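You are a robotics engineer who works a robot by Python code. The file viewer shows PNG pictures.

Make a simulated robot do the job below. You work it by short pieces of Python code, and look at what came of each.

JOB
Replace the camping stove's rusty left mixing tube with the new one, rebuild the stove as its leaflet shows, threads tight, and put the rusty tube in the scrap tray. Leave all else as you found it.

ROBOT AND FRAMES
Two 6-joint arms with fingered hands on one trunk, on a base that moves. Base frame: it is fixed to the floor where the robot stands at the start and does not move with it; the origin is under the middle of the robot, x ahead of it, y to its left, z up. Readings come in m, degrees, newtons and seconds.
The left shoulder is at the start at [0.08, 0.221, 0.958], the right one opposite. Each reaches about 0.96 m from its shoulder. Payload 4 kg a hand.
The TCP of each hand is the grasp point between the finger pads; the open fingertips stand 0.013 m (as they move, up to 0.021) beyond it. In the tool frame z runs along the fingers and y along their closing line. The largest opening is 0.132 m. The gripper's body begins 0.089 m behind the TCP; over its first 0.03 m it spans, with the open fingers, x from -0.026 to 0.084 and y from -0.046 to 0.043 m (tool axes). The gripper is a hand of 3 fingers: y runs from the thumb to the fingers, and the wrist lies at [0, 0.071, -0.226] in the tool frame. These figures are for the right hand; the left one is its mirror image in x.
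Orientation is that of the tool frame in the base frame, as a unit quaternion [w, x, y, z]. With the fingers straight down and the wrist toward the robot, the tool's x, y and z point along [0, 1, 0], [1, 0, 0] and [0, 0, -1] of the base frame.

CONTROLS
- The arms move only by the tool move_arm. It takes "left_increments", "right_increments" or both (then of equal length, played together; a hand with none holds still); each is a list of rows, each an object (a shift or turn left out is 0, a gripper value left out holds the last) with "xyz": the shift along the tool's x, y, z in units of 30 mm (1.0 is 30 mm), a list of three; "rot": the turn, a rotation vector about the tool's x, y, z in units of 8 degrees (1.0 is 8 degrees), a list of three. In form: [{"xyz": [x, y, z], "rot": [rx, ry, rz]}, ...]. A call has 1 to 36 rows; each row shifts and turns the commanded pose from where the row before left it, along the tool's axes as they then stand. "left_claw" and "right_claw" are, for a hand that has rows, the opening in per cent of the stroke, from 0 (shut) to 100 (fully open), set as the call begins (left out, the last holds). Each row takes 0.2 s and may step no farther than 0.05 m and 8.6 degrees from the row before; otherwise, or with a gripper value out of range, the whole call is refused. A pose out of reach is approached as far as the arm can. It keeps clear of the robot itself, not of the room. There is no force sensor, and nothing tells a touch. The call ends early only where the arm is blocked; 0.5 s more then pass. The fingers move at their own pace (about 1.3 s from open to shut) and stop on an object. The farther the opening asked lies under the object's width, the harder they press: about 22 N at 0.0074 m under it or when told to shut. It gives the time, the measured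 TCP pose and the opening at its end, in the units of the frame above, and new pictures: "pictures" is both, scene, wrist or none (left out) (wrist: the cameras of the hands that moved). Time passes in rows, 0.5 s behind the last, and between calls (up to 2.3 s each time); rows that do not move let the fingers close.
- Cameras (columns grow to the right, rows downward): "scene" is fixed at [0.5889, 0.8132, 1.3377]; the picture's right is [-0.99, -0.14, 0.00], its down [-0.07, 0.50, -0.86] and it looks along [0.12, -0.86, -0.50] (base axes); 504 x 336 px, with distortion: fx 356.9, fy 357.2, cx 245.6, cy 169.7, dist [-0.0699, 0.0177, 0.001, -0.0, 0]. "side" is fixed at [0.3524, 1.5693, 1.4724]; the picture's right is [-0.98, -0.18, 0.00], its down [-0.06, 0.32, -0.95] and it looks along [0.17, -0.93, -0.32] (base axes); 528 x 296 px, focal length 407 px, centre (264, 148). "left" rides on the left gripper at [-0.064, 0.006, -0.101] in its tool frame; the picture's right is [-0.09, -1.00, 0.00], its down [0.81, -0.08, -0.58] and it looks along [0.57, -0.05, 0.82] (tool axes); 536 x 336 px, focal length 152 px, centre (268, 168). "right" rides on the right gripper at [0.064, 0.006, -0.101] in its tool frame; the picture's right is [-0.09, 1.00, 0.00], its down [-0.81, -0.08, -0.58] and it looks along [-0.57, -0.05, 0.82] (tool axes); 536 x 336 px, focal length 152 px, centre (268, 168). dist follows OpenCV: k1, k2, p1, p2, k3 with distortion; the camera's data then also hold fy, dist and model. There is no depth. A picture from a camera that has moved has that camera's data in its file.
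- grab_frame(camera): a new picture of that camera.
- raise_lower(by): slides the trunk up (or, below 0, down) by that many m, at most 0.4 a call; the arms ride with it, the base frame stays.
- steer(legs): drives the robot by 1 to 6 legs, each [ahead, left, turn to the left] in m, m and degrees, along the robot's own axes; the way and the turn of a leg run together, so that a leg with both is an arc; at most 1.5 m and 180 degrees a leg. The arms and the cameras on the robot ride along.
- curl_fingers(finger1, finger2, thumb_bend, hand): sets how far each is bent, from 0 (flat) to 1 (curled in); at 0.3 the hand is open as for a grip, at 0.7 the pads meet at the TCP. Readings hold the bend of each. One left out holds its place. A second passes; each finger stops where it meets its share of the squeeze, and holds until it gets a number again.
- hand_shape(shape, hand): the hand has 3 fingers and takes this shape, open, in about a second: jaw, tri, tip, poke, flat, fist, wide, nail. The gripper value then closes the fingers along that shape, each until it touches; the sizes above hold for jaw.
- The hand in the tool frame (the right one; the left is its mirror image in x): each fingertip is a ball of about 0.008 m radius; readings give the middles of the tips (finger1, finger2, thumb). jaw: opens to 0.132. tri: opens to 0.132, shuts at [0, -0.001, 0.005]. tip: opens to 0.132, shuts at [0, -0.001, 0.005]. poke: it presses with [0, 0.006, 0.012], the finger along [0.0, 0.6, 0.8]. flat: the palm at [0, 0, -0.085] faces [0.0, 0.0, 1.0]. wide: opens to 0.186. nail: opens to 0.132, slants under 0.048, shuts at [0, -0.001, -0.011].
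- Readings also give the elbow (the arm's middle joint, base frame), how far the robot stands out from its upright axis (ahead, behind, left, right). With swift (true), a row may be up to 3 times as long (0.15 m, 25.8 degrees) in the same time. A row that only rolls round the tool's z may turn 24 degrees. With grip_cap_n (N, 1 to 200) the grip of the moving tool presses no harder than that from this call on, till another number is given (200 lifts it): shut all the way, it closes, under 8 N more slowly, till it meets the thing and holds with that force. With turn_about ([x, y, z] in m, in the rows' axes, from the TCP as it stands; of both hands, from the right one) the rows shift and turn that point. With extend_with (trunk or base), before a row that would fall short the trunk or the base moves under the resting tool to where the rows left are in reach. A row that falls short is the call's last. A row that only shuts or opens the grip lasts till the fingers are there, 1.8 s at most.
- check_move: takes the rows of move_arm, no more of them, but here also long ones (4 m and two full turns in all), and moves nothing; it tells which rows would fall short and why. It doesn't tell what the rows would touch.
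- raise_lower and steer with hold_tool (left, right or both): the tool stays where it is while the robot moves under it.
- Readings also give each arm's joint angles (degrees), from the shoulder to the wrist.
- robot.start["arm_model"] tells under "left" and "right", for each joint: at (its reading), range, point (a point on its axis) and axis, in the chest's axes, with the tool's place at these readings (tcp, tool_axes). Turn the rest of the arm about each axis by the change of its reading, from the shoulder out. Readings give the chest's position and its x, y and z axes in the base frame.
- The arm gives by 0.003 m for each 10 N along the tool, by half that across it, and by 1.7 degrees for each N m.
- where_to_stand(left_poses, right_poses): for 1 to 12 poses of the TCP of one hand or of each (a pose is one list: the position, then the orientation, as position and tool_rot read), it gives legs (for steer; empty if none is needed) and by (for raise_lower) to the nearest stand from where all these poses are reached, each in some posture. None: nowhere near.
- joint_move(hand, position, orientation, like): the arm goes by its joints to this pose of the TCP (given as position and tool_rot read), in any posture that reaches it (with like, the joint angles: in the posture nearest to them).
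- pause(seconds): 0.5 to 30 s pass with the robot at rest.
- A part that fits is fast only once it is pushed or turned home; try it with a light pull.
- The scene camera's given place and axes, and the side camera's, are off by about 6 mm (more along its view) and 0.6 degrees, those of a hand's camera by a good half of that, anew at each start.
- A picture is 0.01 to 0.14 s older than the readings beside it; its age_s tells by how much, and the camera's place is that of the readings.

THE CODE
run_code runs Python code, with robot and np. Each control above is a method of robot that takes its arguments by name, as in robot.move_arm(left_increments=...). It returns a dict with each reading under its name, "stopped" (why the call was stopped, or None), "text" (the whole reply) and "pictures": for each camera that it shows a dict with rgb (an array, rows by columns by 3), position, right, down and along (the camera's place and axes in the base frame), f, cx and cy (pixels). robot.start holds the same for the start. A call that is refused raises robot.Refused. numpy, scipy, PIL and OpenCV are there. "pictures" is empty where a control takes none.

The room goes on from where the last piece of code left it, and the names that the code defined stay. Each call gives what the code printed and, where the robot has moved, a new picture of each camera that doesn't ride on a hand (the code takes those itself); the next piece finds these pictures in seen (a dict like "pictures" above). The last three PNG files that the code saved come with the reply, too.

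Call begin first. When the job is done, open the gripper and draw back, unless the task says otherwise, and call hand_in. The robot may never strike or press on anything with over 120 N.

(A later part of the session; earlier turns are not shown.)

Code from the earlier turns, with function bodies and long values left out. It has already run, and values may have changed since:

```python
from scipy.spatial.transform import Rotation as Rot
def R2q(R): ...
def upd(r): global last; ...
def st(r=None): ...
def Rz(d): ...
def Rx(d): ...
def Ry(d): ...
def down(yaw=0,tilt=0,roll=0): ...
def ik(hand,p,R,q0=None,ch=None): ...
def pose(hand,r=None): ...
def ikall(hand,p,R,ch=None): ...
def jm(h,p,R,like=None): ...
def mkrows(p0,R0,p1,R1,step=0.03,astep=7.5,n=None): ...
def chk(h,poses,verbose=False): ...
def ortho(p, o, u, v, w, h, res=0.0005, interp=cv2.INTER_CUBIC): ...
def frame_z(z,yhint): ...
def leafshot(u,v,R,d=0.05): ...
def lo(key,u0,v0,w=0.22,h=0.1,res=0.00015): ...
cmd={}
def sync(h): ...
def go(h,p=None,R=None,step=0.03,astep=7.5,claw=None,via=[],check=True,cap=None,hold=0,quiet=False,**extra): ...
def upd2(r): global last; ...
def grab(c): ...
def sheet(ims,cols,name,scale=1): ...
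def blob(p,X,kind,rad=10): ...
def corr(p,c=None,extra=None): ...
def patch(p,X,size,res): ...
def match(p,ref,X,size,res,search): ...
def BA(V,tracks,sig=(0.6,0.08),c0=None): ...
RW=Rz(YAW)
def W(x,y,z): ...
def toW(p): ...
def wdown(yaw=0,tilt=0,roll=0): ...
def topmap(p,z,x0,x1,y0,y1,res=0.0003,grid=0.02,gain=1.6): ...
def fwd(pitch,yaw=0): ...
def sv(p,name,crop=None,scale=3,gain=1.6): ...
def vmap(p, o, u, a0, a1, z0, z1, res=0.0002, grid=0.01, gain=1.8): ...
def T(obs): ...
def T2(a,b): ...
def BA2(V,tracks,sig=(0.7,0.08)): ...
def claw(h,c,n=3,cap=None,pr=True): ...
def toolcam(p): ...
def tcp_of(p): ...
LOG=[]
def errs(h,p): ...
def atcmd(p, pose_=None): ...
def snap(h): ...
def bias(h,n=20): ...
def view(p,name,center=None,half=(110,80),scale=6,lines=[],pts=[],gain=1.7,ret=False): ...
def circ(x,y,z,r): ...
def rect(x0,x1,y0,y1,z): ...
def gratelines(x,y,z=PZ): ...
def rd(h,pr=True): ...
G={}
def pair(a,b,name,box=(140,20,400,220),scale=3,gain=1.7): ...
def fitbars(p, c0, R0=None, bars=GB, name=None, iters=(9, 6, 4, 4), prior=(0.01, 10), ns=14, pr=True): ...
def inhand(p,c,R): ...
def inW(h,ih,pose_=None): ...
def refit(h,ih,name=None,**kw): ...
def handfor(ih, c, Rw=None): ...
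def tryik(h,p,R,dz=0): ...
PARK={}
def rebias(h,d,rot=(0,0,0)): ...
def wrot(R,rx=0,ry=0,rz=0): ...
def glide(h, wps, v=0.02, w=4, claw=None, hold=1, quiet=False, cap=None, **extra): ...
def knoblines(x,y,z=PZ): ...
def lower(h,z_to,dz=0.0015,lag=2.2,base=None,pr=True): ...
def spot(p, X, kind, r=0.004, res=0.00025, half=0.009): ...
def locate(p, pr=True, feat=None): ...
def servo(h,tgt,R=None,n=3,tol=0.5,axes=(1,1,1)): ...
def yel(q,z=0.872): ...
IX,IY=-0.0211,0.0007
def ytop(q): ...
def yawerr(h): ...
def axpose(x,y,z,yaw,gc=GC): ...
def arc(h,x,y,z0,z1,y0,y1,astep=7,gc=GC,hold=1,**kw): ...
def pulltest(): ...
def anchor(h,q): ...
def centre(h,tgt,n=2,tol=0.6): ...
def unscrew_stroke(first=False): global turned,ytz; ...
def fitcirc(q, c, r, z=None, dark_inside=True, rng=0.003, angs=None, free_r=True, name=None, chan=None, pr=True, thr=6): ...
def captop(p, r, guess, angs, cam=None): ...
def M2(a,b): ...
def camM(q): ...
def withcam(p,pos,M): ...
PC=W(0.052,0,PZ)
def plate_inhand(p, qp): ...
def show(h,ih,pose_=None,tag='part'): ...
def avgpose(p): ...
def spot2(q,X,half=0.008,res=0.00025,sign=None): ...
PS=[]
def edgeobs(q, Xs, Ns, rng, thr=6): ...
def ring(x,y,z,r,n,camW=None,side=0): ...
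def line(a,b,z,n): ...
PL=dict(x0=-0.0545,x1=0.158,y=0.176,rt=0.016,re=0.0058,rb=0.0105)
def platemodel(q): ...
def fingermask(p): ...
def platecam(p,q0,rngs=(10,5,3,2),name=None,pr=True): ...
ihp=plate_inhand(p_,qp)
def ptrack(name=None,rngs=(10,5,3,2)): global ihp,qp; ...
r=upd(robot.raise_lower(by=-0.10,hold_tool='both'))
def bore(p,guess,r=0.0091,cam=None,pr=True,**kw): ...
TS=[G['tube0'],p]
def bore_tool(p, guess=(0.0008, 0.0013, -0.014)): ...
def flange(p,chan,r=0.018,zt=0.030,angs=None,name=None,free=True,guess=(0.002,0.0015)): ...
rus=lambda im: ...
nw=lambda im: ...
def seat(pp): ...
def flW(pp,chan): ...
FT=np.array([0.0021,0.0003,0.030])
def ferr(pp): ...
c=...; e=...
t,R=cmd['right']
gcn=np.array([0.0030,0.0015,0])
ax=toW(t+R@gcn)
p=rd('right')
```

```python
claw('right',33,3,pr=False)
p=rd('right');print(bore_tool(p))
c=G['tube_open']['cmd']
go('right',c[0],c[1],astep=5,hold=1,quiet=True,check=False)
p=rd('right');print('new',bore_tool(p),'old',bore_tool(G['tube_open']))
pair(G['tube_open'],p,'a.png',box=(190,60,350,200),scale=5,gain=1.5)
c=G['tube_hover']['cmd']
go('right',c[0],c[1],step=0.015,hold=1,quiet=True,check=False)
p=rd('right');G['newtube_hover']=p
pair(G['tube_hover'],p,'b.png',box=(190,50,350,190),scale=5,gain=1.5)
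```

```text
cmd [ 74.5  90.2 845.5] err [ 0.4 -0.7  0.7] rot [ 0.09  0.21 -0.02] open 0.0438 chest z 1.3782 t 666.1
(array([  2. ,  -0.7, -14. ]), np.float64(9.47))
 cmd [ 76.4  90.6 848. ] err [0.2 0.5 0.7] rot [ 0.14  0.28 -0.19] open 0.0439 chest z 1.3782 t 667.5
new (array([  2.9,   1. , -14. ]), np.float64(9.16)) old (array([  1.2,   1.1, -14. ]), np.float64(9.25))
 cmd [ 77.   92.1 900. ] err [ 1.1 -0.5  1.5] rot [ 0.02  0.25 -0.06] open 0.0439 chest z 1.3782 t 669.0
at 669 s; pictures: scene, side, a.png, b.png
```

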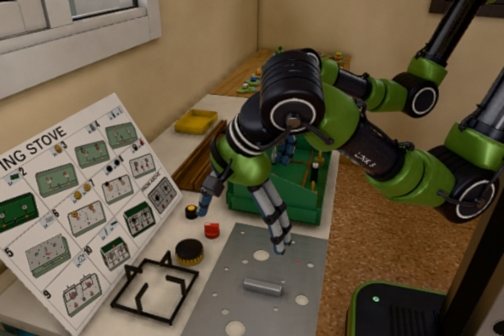

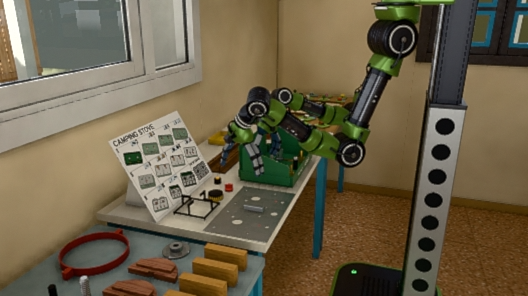

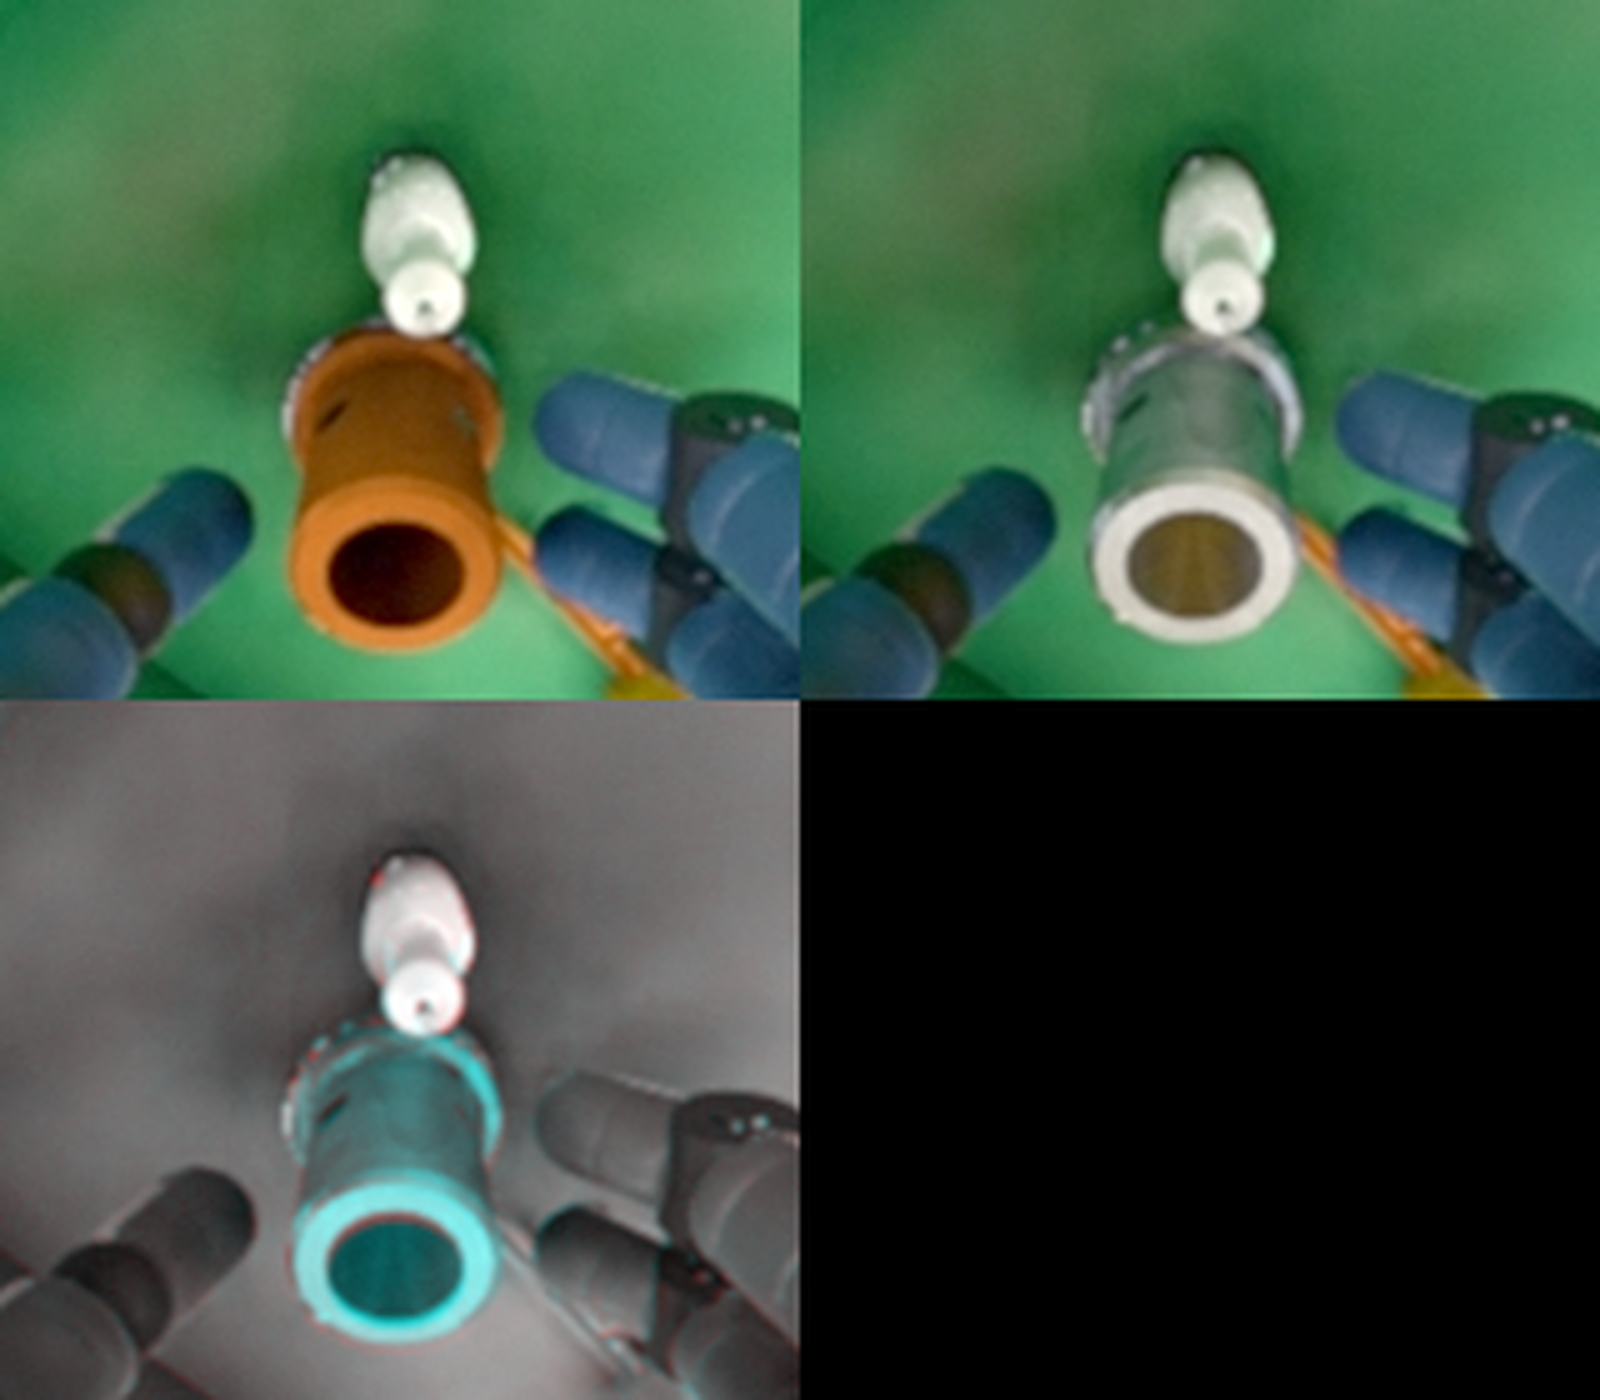

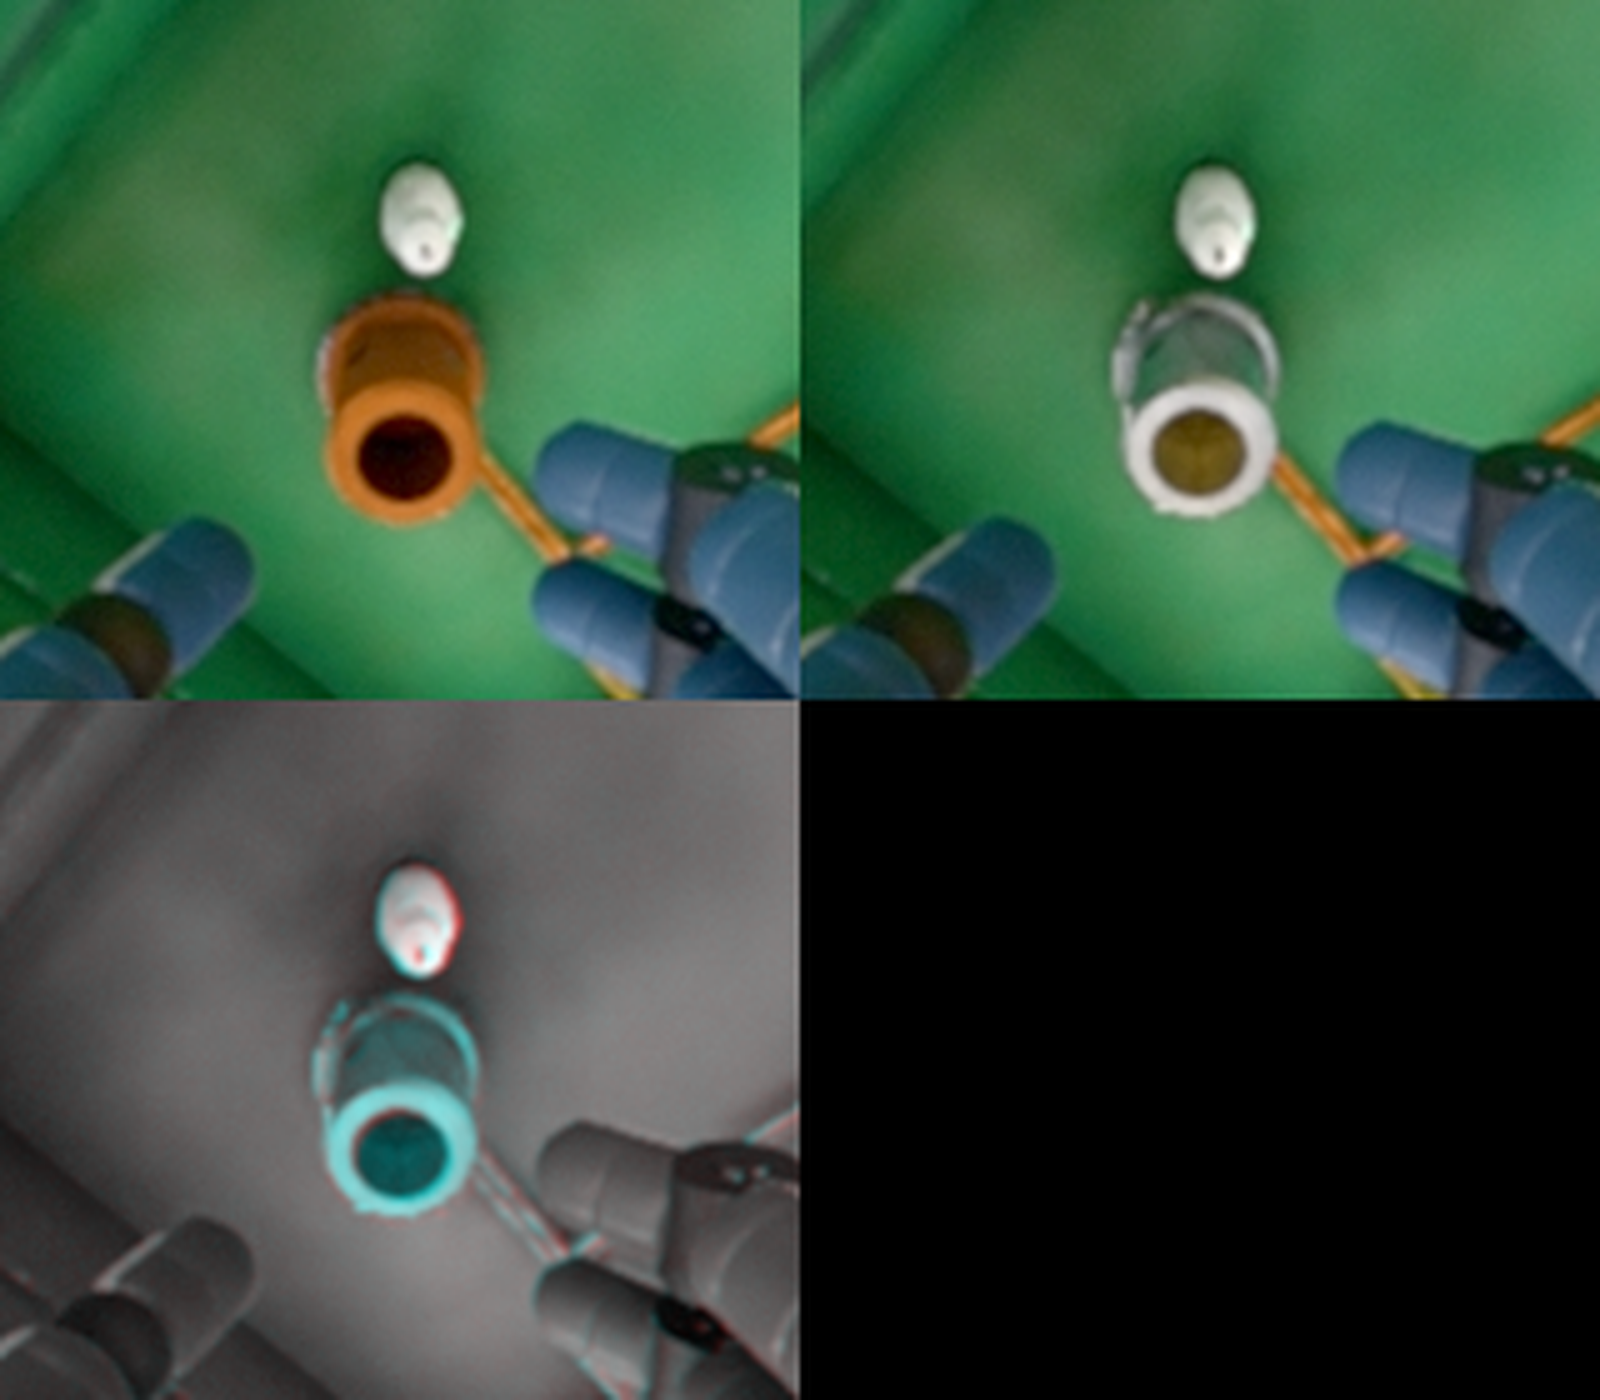

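```python
print(PL)
B=bias('right',200);L_=[(c,p) for h,c,m,p in LOG if h=='right'][-200:]
for (c,pp),b in zip(L_,B):
    if any(pp is t for t in TS) or pp is G['tube_open'] or (abs(toW(c[0])[2]-0.850)<1e-4 and toW(c[0])[1]>0): print((toW(c[0])*1000).round(1),b.round(2))
# tube top against the electrode pin, both pictures
for k in ('tube_hover','newtube_hover'):
    pp=G[k];print(k,bore(pp,(0.0769,0.0900,0.862),pr=False)[0]*1000)
sv(G['newtube_hover'],'a.png',gain=1.8)
```

```text
{'x0': -0.0538, 'x1': 0.158, 'y': 0.176, 'rt': 0.016, 're': 0.0058, 'rb': 0.0105}
[ 76.4  90.6 848. ] [ 0.5   0.4   0.21 -0.09  0.18 -0.37]
[ 76.4  90.6 848. ] [ 0.62  0.5   0.14 -0.09  0.16 -0.37]
[ 76.4  90.6 850. ] [ 1.88  0.87 -0.53 -0.03  0.12 -0.42]
[ 76.4  90.6 852. ] [ 0.46  0.53  0.08 -0.09  0.12 -0.37]
[ 76.4  90.6 856. ] [-0.28  0.68 -0.68 -0.08  0.19 -0.41]
[ 76.4  90.6 861. ] [ 0.61 -0.3  -0.54 -0.06  0.2   0.04]
[ 76.4  90.6 866. ] [ 0.83 -1.   -0.39 -0.08  0.24  0.15]
[ 76.4  90.6 873. ] [ 1.38  0.38 -0.98 -0.06  0.14  0.21]
[ 76.4  90.6 888. ] [ 1.43  0.74 -0.64 -0.09  0.19  0.14]
[ 76.4  90.6 928. ] [ 0.49  0.86 -1.51 -0.14  0.21  0.21]
tube_hover [76.3025 89.0367  9.1464]
newtube_hover [77.8638 89.2475  9.1487]
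at 669 s; pictures: a.png
```

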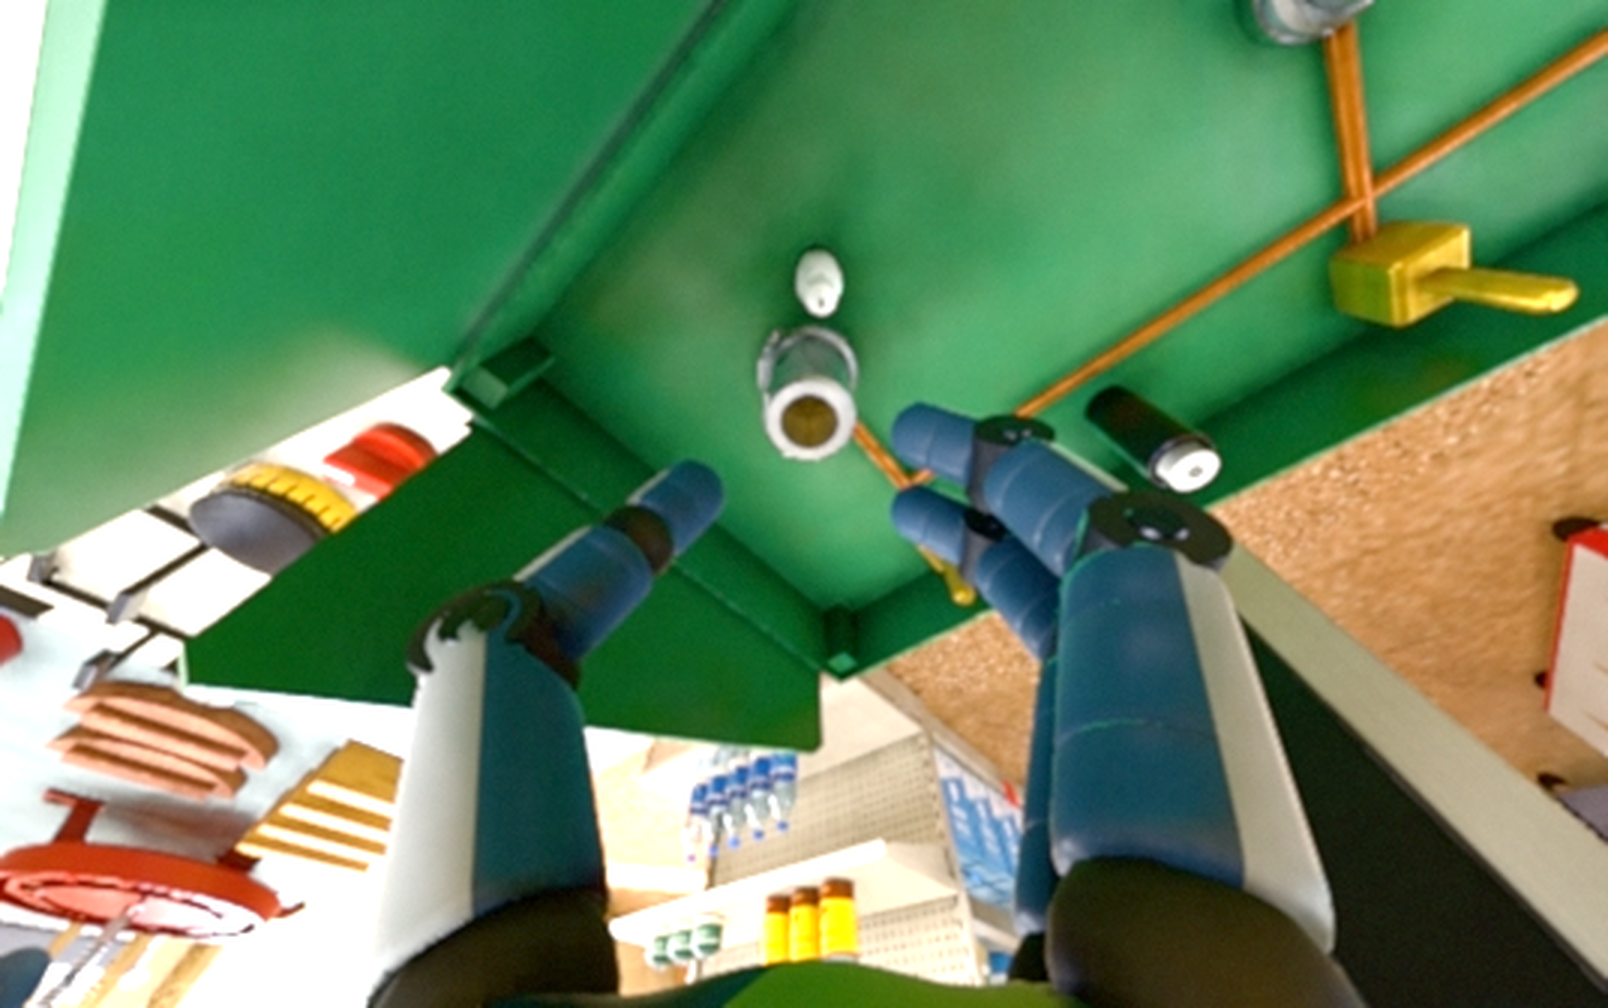

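```python
mn=lambda im:im.min(2)
def posts(pp,name=None):
    q=atcmd(pp)
    b=bore(pp,(0.0769,0.0895,0.862),pr=False)[0]*1000
    o=fitcirc(q,(b[0]/1000,b[1]/1000,0.862),0.0145,dark_inside=False,angs=145+np.arange(-90,90,5),pr=False,chan=lambda im:im[...,0])*1000
    e=fitcirc(q,(0.1035,0.063,0.862),0.0045,dark_inside=False,rng=0.002,angs=145+np.arange(-100,100,10),pr=False,chan=mn,name=name)*1000
    try: bt=fitcirc(q,(IX,IY,0.864),0.0075,dark_inside=False,rng=0.003,pr=False,chan=mn)*1000
    except Exception: bt=np.zeros(3)
    print('bore',b.round(1),'outer',o.round(1),'elec',e.round(1),'batt',bt.round(1),' e-b',(e-b)[:2].round(1))
for pp in (G['tube_hover'],G['tube_open'],TS[0],LOG[-2][3],G['newtube_hover']): posts(pp,'a.png')
```

```text
a.png crop 204 43 scale 10
bore [76.3 89.   9.1] outer [76.8 88.8 15.2] elec [103.7  62.2   4.7] batt [-19.4  -0.6   7.5]  e-b [ 27.4 -26.8]
a.png crop 204 64 scale 10
bore [76.8 89.   9.2] outer [76.4 89.3 13.7] elec [103.8  62.4   4.2] batt [-17.4   0.    7.3]  e-b [ 27.  -26.6]
a.png crop 205 64 scale 10
bore [76.1 87.7  9.3] outer [76.5 88.1 14.5] elec [103.6  62.3   4.3] batt [-17.6  -0.1   7.4]  e-b [ 27.5 -25.5]
a.png crop 204 64 scale 10
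bore [78.1 88.1  9.2] outer [78.  88.3 13.3] elec [104.1  62.4   4.3] batt [-22.4   0.4   6.9]  e-b [ 25.9 -25.7]
a.png crop 203 44 scale 10
bore [77.9 89.3  9.1] outer [78.2 89.  13.7] elec [104.2  63.2   4.7] batt [-17.5   1.8   7.4]  e-b [ 26.3 -26.1]
at 669 s; pictures: a.png
```

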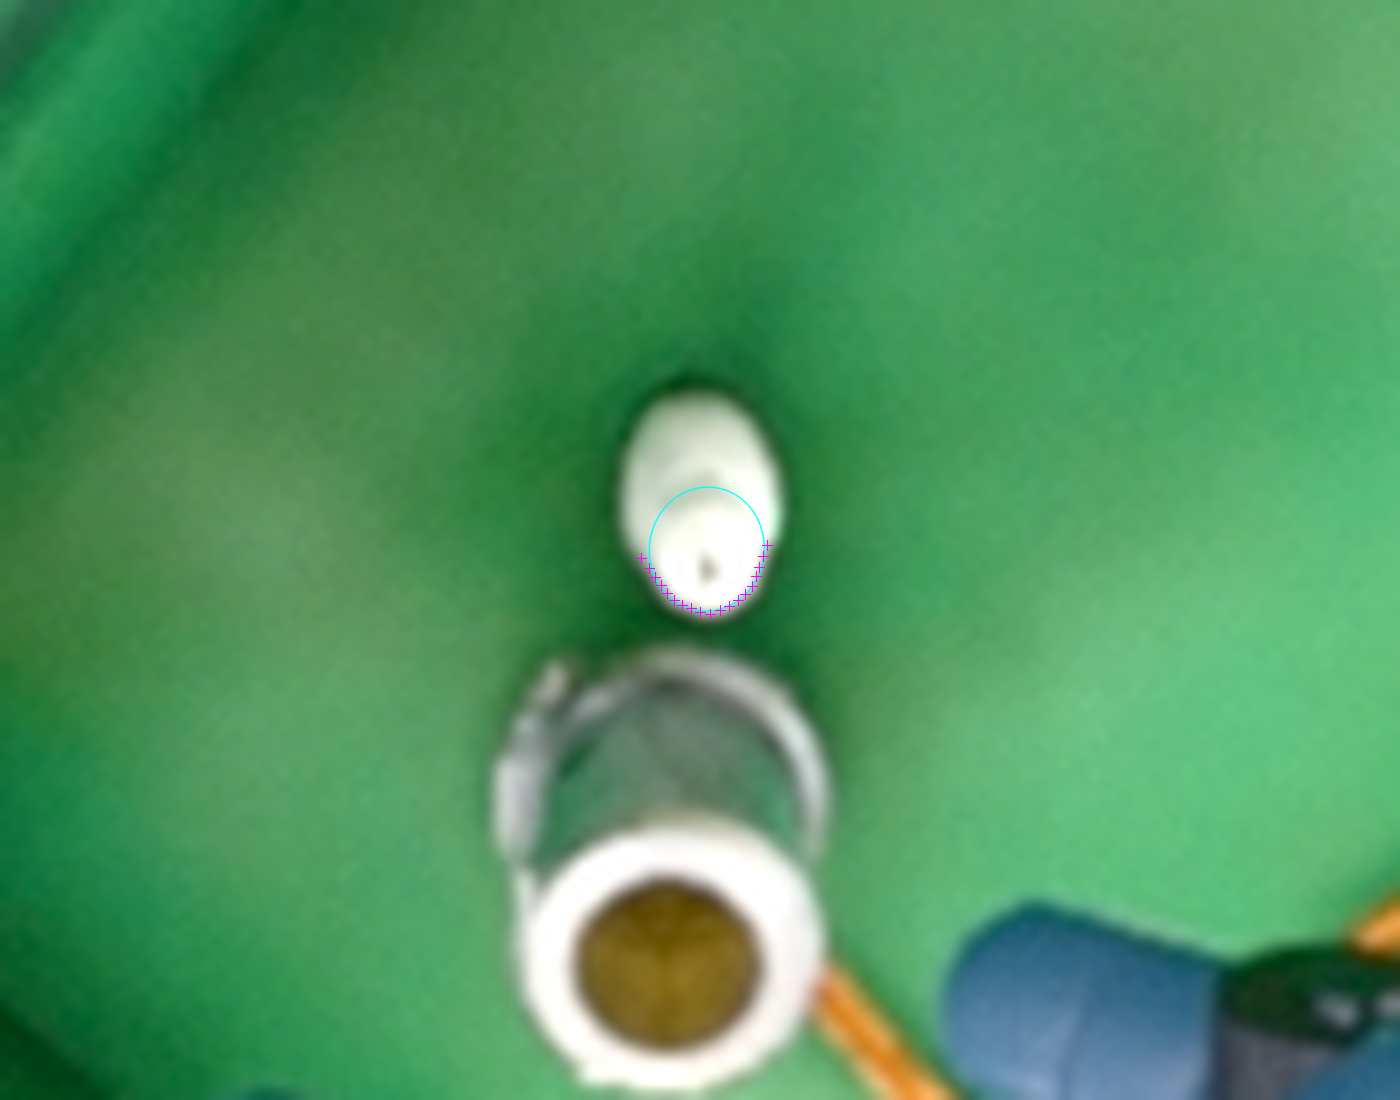

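```python
def eb(pp):
    q=atcmd(pp);b=bore(pp,(0.0772,0.0890,0.862),pr=False)[0]*1000
    e=fitcirc(q,(0.1037,0.0625,0.862),0.0044,dark_inside=False,rng=0.002,angs=145+np.arange(-100,100,10),pr=False,chan=mn)*1000
    d=np.array([27.1,-26.8])-(e-b)[:2];print('  tube off',d.round(1),'r',b[2].round(2));return d
RR=G['tube_open']['cmd'][1]
go('right',W(0.0770,0.0918,0.848),RR,step=0.015,hold=1,quiet=True,check=False)
p=rd('right');eb(p)
claw('right',0,3,pr=False)
for i in range(3):
    p=rd('right');d=eb(p)
    if np.abs(d).max()<0.4: break
    go('right',cmd['right'][0]-RW@np.r_[d,0]*0.0008,hold=1,quiet=True,check=False)
go('right',cmd['right'][0]-[0,0,0.002],hold=1,quiet=True,check=False);p=rd('right');eb(p)
claw('right',33,3,pr=False)
p=rd('right');eb(p)
sv(p,'a.png',crop=(170,40,370,220),scale=5)
```

```text
cmd [ 77.   91.8 848. ] err [-0.5 -1.1  1.3] rot [ 0.02  0.3  -0.11] open 0.0439 chest z 1.3782 t 670.2
  tube off [ 1.3 -1.1] r 9.13
 cmd [ 77.   91.8 848. ] err [ 1.  -0.6  0.7] rot [ 0.05  0.31 -0.11] open 0.0211 chest z 1.3781 t 672.1
  tube off [ 0.2 -1.2] r 9.35
 cmd [ 76.8  92.7 848. ] err [ 1.2 -1.6  0.9] rot [ 0.09  0.27 -0.09] open 0.0216 chest z 1.3782 t 673.0
  tube off [-0.1  0.2] r 9.32
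 cmd [ 76.8  92.7 846. ] err [ 1.2 -0.8  1.9] rot [-0.01  0.2  -0.08] open 0.0219 chest z 1.3782 t 673.6
  tube off [0.8 0.1] r 9.1
 cmd [ 76.8  92.7 846. ] err [0.8 0.2 1. ] rot [ 0.06  0.23 -0.09] open 0.0447 chest z 1.3782 t 675.3
  tube off [0.8 0.4] r 9.23
at 675 s; pictures: scene, side, a.png
```

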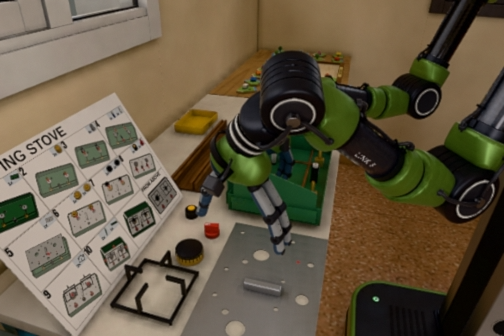

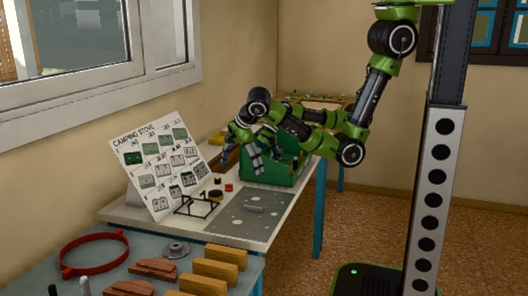

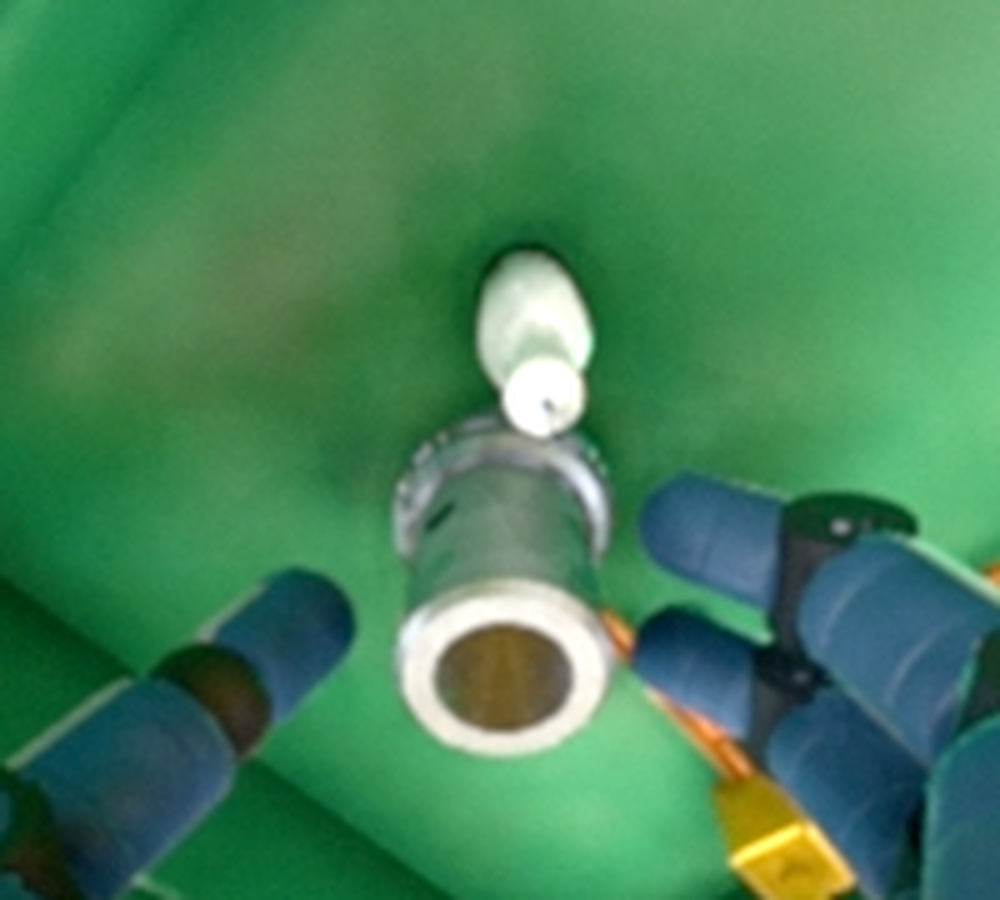

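```python
go('right',W(0.0768,0.0915,0.90),step=0.015,hold=1,quiet=True,check=False)
p=rd('right');eb(p);G['newtube_final']=p
glide('right',[(W(0.0768,0.0915,1.0),None),(W(0.08,-0.2,1.01),wdown(-120)),(W(0.08,-0.38,1.0),wdown(-120))],v=0.035,w=5)
r=upd(robot.raise_lower(by=0.10,hold_tool='both'));print(r['chest position'],r['stopped'])
for h in('left','right'): rd(h)
print(toW(PARK['plate'][0]),PARK['plate_pose'] if not isinstance(PARK['plate_pose'],dict) else 'dict')
print([(toW(x[0]['cmd'][0])*1000).round(1).tolist()+(x[2]*1000).round(1).tolist()+np.degrees(Rot.from_matrix(x[3]).as_rotvec()).round(1).tolist()+np.degrees(Rot.from_matrix(RW.T@x[0]['cmd'][1]@wdown(90).T@RW).as_rotvec()).round(1).tolist() for x in PS])
sv(LOG[-2][3],'a.png')
```

```text
cmd [ 76.8  91.5 900. ] err [0.1 0.7 1.6] rot [ 0.03  0.24 -0.1 ] open 0.044 chest z 1.3782 t 676.7
  tube off [0.3 0.7] r 9.14
  ik fail row 16 [  22.   18.    0.  112.   45. -115.  123.] 0.006
Traceback (most recent call last):
  File "code112", line 3, in <module>
    glide('right',[(W(0.0768,0.0915,1.0),None),(W(0.08,-0.2,1.01),wdown(-120)),(W(0.08,-0.38,1.0),wdown(-120))],v=0.035,w=5)
    ~~~~~^^^^^^^^^^^^^^^^^^^^^^^^^^^^^^^^^^^^^^^^^^^^^^^^^^^^^^^^^^^^^^^^^^^^^^^^^^^^^^^^^^^^^^^^^^^^^^^^^^^^^^^^^^^^^^^^^^^
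  File "code45", line 13, in glide
    return go(h,via[-1][0],via[-1][1],step=0.05,astep=8.5,via=via[:-1],claw=claw,hold=hold,quiet=quiet,cap=cap,**extra)
  File "code18", line 9, in go
    if check and not chk(h,poses): raise RuntimeError('path not reachable')
                                   ^^^^^^^^^^^^^^^^^^^^^^^^^^^^^^^^^^^^^^^^
RuntimeError: path not reachable
at 677 s; pictures: scene, side
```

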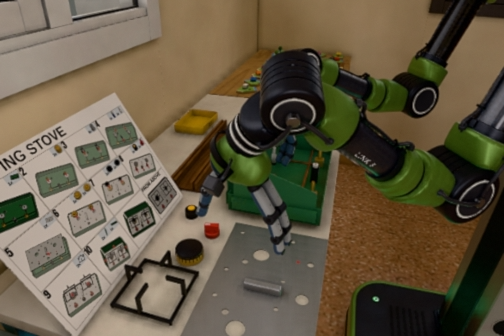

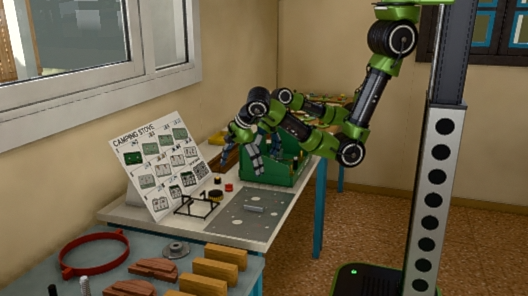

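```python
glide('right',[(W(0.0768,0.0915,1.0),None),(W(0.10,-0.2,1.0),wdown(-145)),(W(0.12,-0.38,0.99),wdown(-150))],v=0.035,w=5)
r=upd(robot.raise_lower(by=0.10,hold_tool='both'));print(r['chest position'],r['stopped'])
for h in('left','right'): rd(h)
print(toW(PARK['plate'][0]),PARK['plate_pose'] if not isinstance(PARK['plate_pose'],dict) else 'dict')
for x in PS: print((toW(x[0]['cmd'][0])*1000).round(1),np.degrees(Rot.from_matrix(RW.T@x[0]['cmd'][1]@wdown(90).T@RW).as_rotvec()).round(1),'| plate',(x[2]*1000).round(1),np.degrees(Rot.from_matrix(x[3]).as_rotvec()).round(1))
sv(LOG[-2][3],'a.png')
```

```text
right at [ 0.598  -0.4378  0.9898] err mm [ 0.2 -1.5 -0.2] rot err [ 0.1 -0.1  0.1] open 0.044 t 681.1
[0.093, 0.0131, 1.4754] None
 cmd [ 60. 418. 970.] err [ 0.8 -0.1 -0.5] rot [ 0.05  0.13 -0.2 ] open 0.131 chest z 1.4754 t 683.2
 cmd [ 120. -380.  990.] err [ 0.4 -3.2 -0. ] rot [-0.06 -0.01  0.04] open 0.044 chest z 1.4754 t 683.2
[0.0249 0.3949 0.8174] (array([0.0259, 0.3934, 0.8032]), array([[ 1.    , -0.0019,  0.0022],
       [ 0.002 ,  0.9999, -0.0094],
       [-0.0022,  0.0095,  1.    ]]))
[ 51.9  -0.2 872.1] [ 4.  0. -0.] | plate [ 51.8  -0.9 852.9] [-0.7 -1.   0.1]
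[ 51.9  -0.2 876.1] [ 4.  0. -0.] | plate [ 52.2   0.1 857.4] [-0.8  0.  -0.1]
[ 51.9  -0.2 881.1] [ 4.  0. -0.] | plate [ 52.1  -0.8 864.3] [-0.4 -0.3 -0.3]
[ 51.9  -0.2 887.1] [ 4.  0. -0.] | plate [ 52.9  -0.3 870.8] [-0.2 -0.4 -0.4]
[ 51.9  -0.2 895.1] [ 4.  0. -0.] | plate [ 52.5  -0.6 878.3] [-0.2 -0.4 -0.5]
[ 48.9  -3.2 910.1] [ 4.  0. -0.] | plate [ 49.6  -4.1 893.8] [-0.3 -0.2 -0.4]
[ 45.9  -4.2 950.1] [ 4.  0. -0.] | plate [ 47.1  -4.6 934.2] [ 0.4 -0.2 -0.6]
[ 43.9  -4.2 990.1] [ 4.  0. -0.] | plate [ 44.5  -3.3 972.8] [ 0.4 -0.1 -0.6]
[ 20.2 419.7 990.1] [ 2.6  1.2 29.9] | plate [ 21.  418.5 974. ] [ 0.9  0.8 30.1]
[ 11.8 395.  845.5] [ 2.  -0.1 -0.5] | plate [ 12.3 392.4 829.9] [-0.   0.1 -0.1]
[ 24.9 394.9 825.4] [ 2.  -0.1 -0.5] | plate [ 25.9 394.2 810.2] [-0.   0.  -0.1]
[ 24.9 394.9 815.4] [ 2.  -0.1 -0.5] | plate [ 25.3 393.5 803.2] [0.5 0.  0.1]
[ 24.9 394.9 817.4] [ 2.  -0.1 -0.5] | plate [ 25.9 393.4 803.2] [0.5 0.1 0.1]
at 683 s; pictures: scene, side, a.png
```

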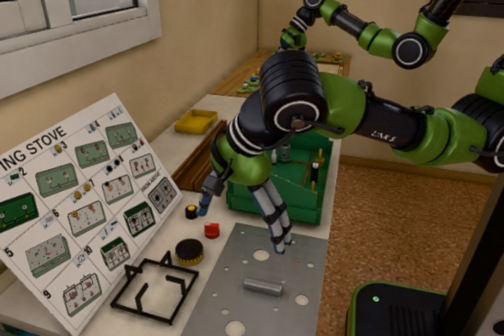

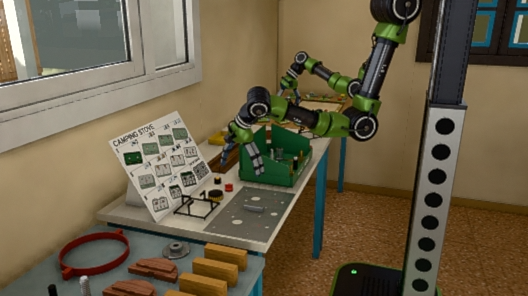

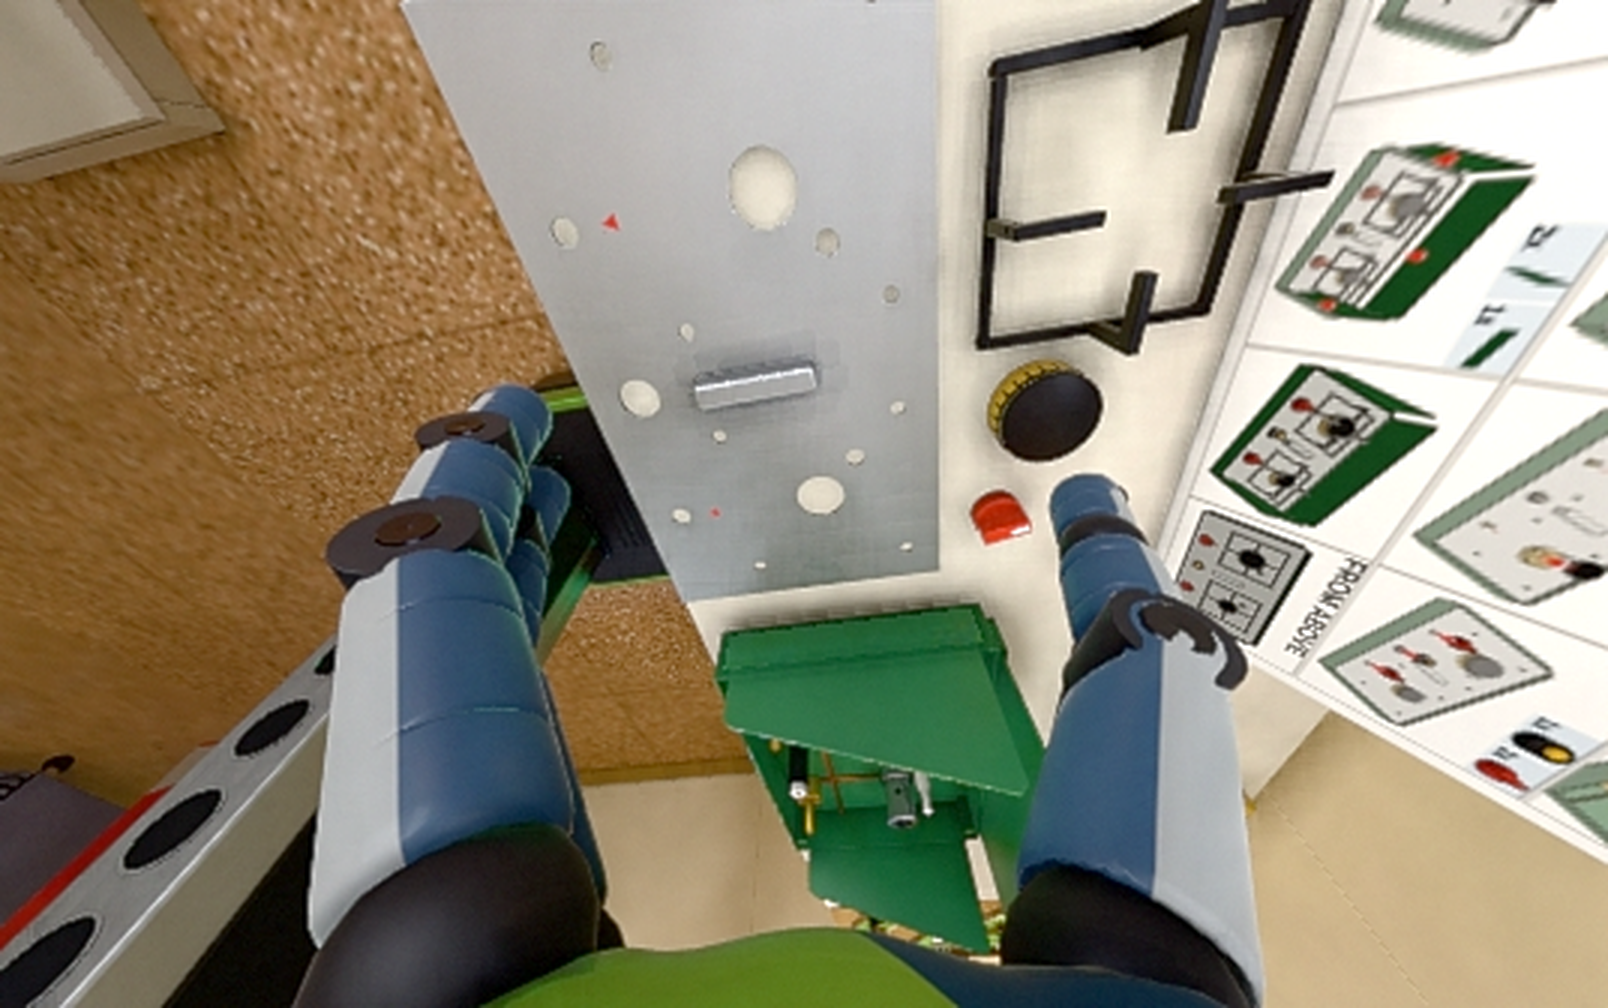

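```python
pP,RP=PARK['plate']
RP4=wrot(RP,rx=2)   # 4 degrees pre-roll in all, as at removal
glide('left',[(W(0.035,0.40,0.95),wdown(125)),(pP+[0,0,0.07],RP)],v=0.02,w=6,claw=26)
p=rd('left')
def camguess(p,c,R):
    # camera in the plate's own (seated) frame, for a plate at W position c, turn R
    q=corr(p);Rb=RW@R@RW.T
    return withcam(q,PC+Rb.T@(q['position']-W(*c)),Rb.T@camM(q))
qp=camguess(p,*PARK['plate_pose'])
p=ptrack('a.png')
print(PC,toW(PC))
print('at removal',[(np.round(np.degrees(Rot.from_matrix(RW.T@G[k]['cmd'][1]@wdown(90).T@RW).as_rotvec()),1),(toW(G[k]['cmd'][0])*1000).round(1),G[k]['tips'].round(4).tolist()) for k in('plate_open','plate0','plate_park')])
```

```text
left at [0.6156 0.3435 0.8864] err mm [ 1.  -0.7 -1. ] rot err [0.1 0.  0. ] open 0.0333 t 686.8
 cmd [ 24.9 394.9 887.4] err [ 1.  -0.2 -0.9] rot [ 0.14 -0.02  0.1 ] open 0.0333 chest z 1.4754 t 686.8
 cmd [ 24.9 394.9 887.4] err [ 1.  -0.2 -0.9] rot [ 0.14 -0.02  0.1 ] open 0.0333 chest z 1.4754 t 686.8
  edges 149 inl 90 med 0.34
   part [ 25.5 394.9 805. ] rot [ 0.76  0.02 -0.02]
[ 0.5849 -0.0505  0.849 ] [0.052 0.    0.849]
at removal [(array([ 4.,  0., -0.]), array([ 52. ,   0. , 864.5]), [[-0.0121, 0.0245, 0.0051], [0.0123, 0.0249, 0.0057], [0.0004, -0.0245, 0.0039]]), (array([ 4.,  0., -0.]), array([ 51.9,  -0.2, 865.1]), [[-0.0128, 0.0131, 0.0048], [0.0119, 0.0136, 0.0048], [-0.0004, -0.0117, 0.0032]]), (array([ 2. , -0.1, -0.5]), array([ 24.9, 394.9, 817.4]), [[-0.0122, 0.0246, 0.0045], [0.0116, 0.025, 0.0044], [0.0005, -0.0289, 0.0041]])]
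at 687 s; pictures: scene, side, a.png
```

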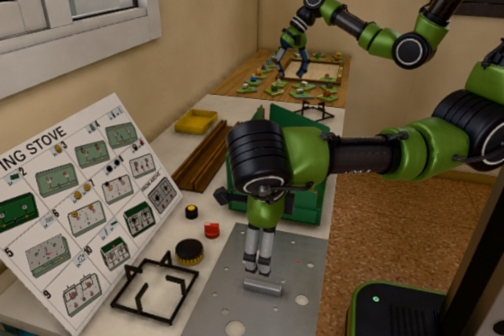

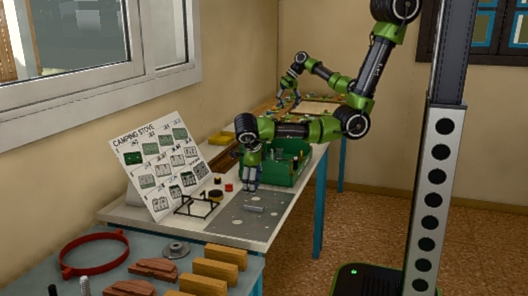

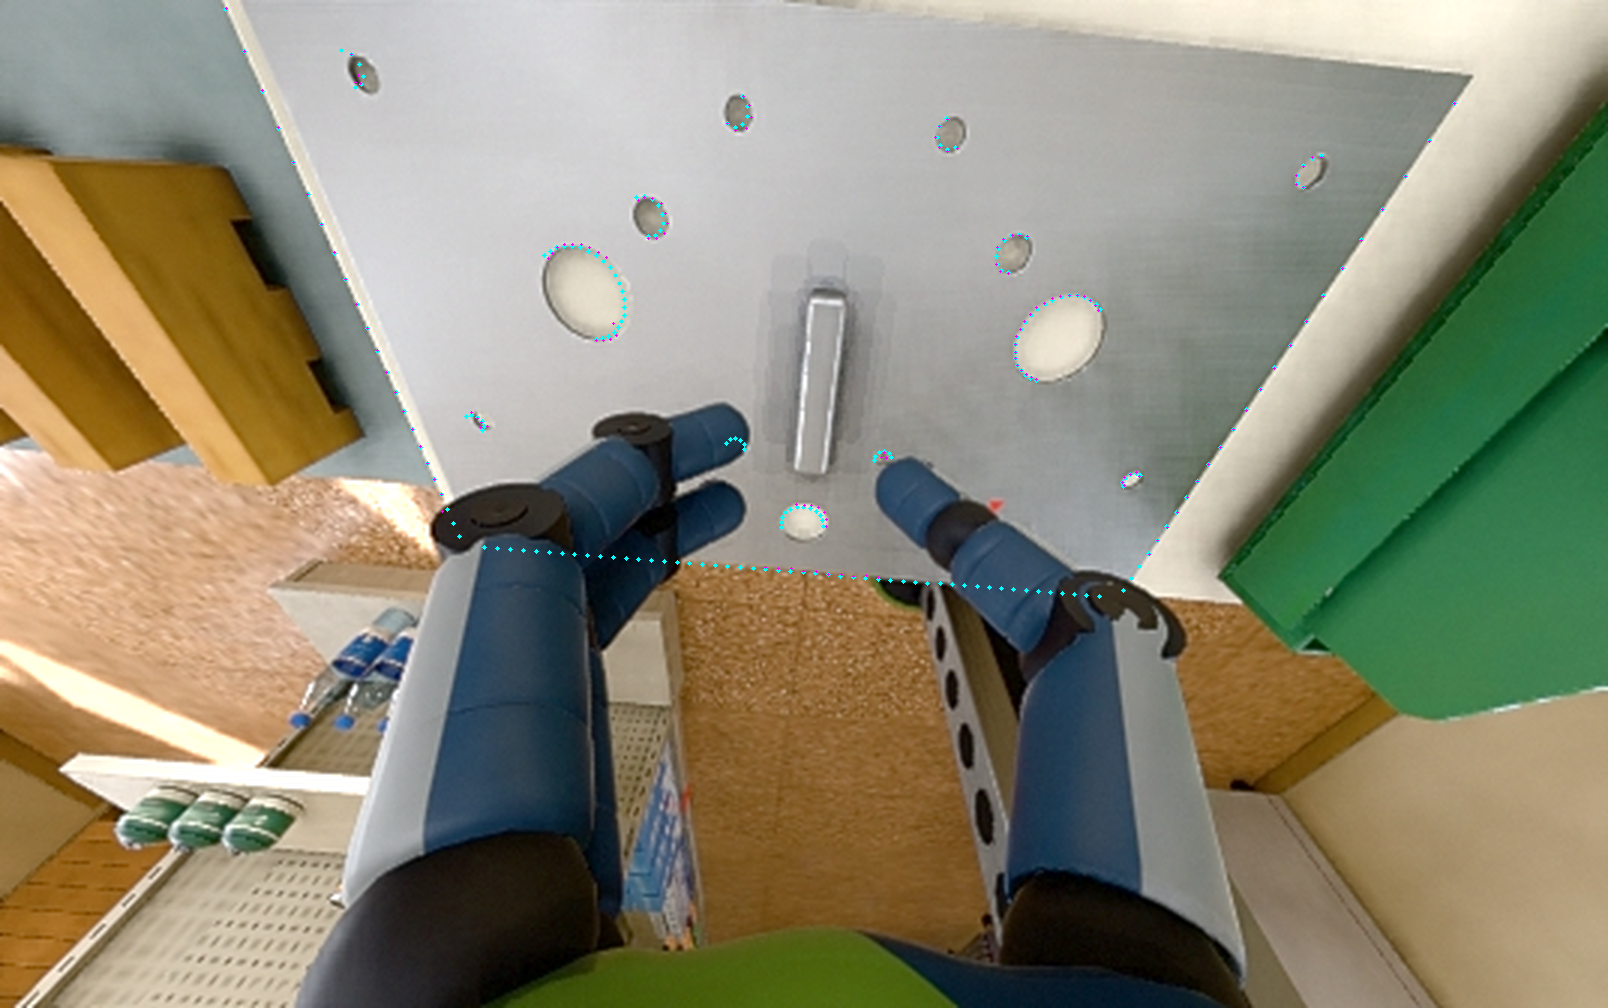

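```python
cP,RPl=PS[-1][2],PS[-1][3]
glide('left',[(W(0.0250,0.3948,0.835),RP)],v=0.015,quiet=True)
qp=camguess(snap('left'),np.array([0.0255,0.3945,0.804]),RPl);p=ptrack()
go('left',W(0.0250,0.3948,0.8187),step=0.008,hold=1,quiet=True,check=False)
qp=camguess(snap('left'),np.array([0.0255,0.3945,0.804]),RPl);p=ptrack();print('in hand',(ihp[0]*1000).round(1))
claw('left',0,3)
p=ptrack();print('in hand',(ihp[0]*1000).round(1))
go('left',cmd['left'][0]+[0,0,0.012],step=0.004,hold=2,quiet=True,check=False)
p=ptrack('a.png');print('in hand',(ihp[0]*1000).round(1))
```

```text
cmd [ 25.  394.8 835. ] err [-0.1 -0.7 -0.3] rot [0.14 0.   0.02] open 0.0333 chest z 1.4754 t 688.6
  edges 153 inl 93 med 0.34
   part [ 25.8 394.7 804.9] rot [ 0.38 -0.   -0.  ]
 cmd [ 25.  394.8 818.7] err [ 0.2 -0.5  0.3] rot [ 0.15  0.02 -0.06] open 0.0333 chest z 1.4754 t 689.7
  edges 146 inl 76 med 0.44
   part [ 25.9 393.4 804.2] rot [0.58 0.16 0.07]
in hand [-0.7 -1.5 14.7]
left claw 0 open 0.0089 tips [[-11.9, 11.9, 5.4], [11.7, 11.8, 4.8], [0.6, -12.7, 4.4]] bend [0.68, 0.68, 0.67] t 691.4
 cmd [ 25.  394.8 818.7] err [ 0.1 -0.8 -0.3] rot [ 0.2  -0.05  0.06] open 0.0089 chest z 1.4754 t 691.4
  edges 147 inl 84 med 0.4
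   part [ 25.9 394.2 804.2] rot [0.37 0.06 0.14]
in hand [-0.7 -0.3 14.2]
 cmd [ 25.  394.8 830.7] err [ 1.4 -0.6 -0.4] rot [ 0.06 -0.03 -0.09] open 0.0091 chest z 1.4752 t 692.5
  edges 150 inl 127 med 0.21
   part [ 26.9 393.8 815. ] rot [-0.66  0.11 -0.27]
in hand [-0.4 -1.  15.2]
at 693 s; pictures: scene, side, a.png
```

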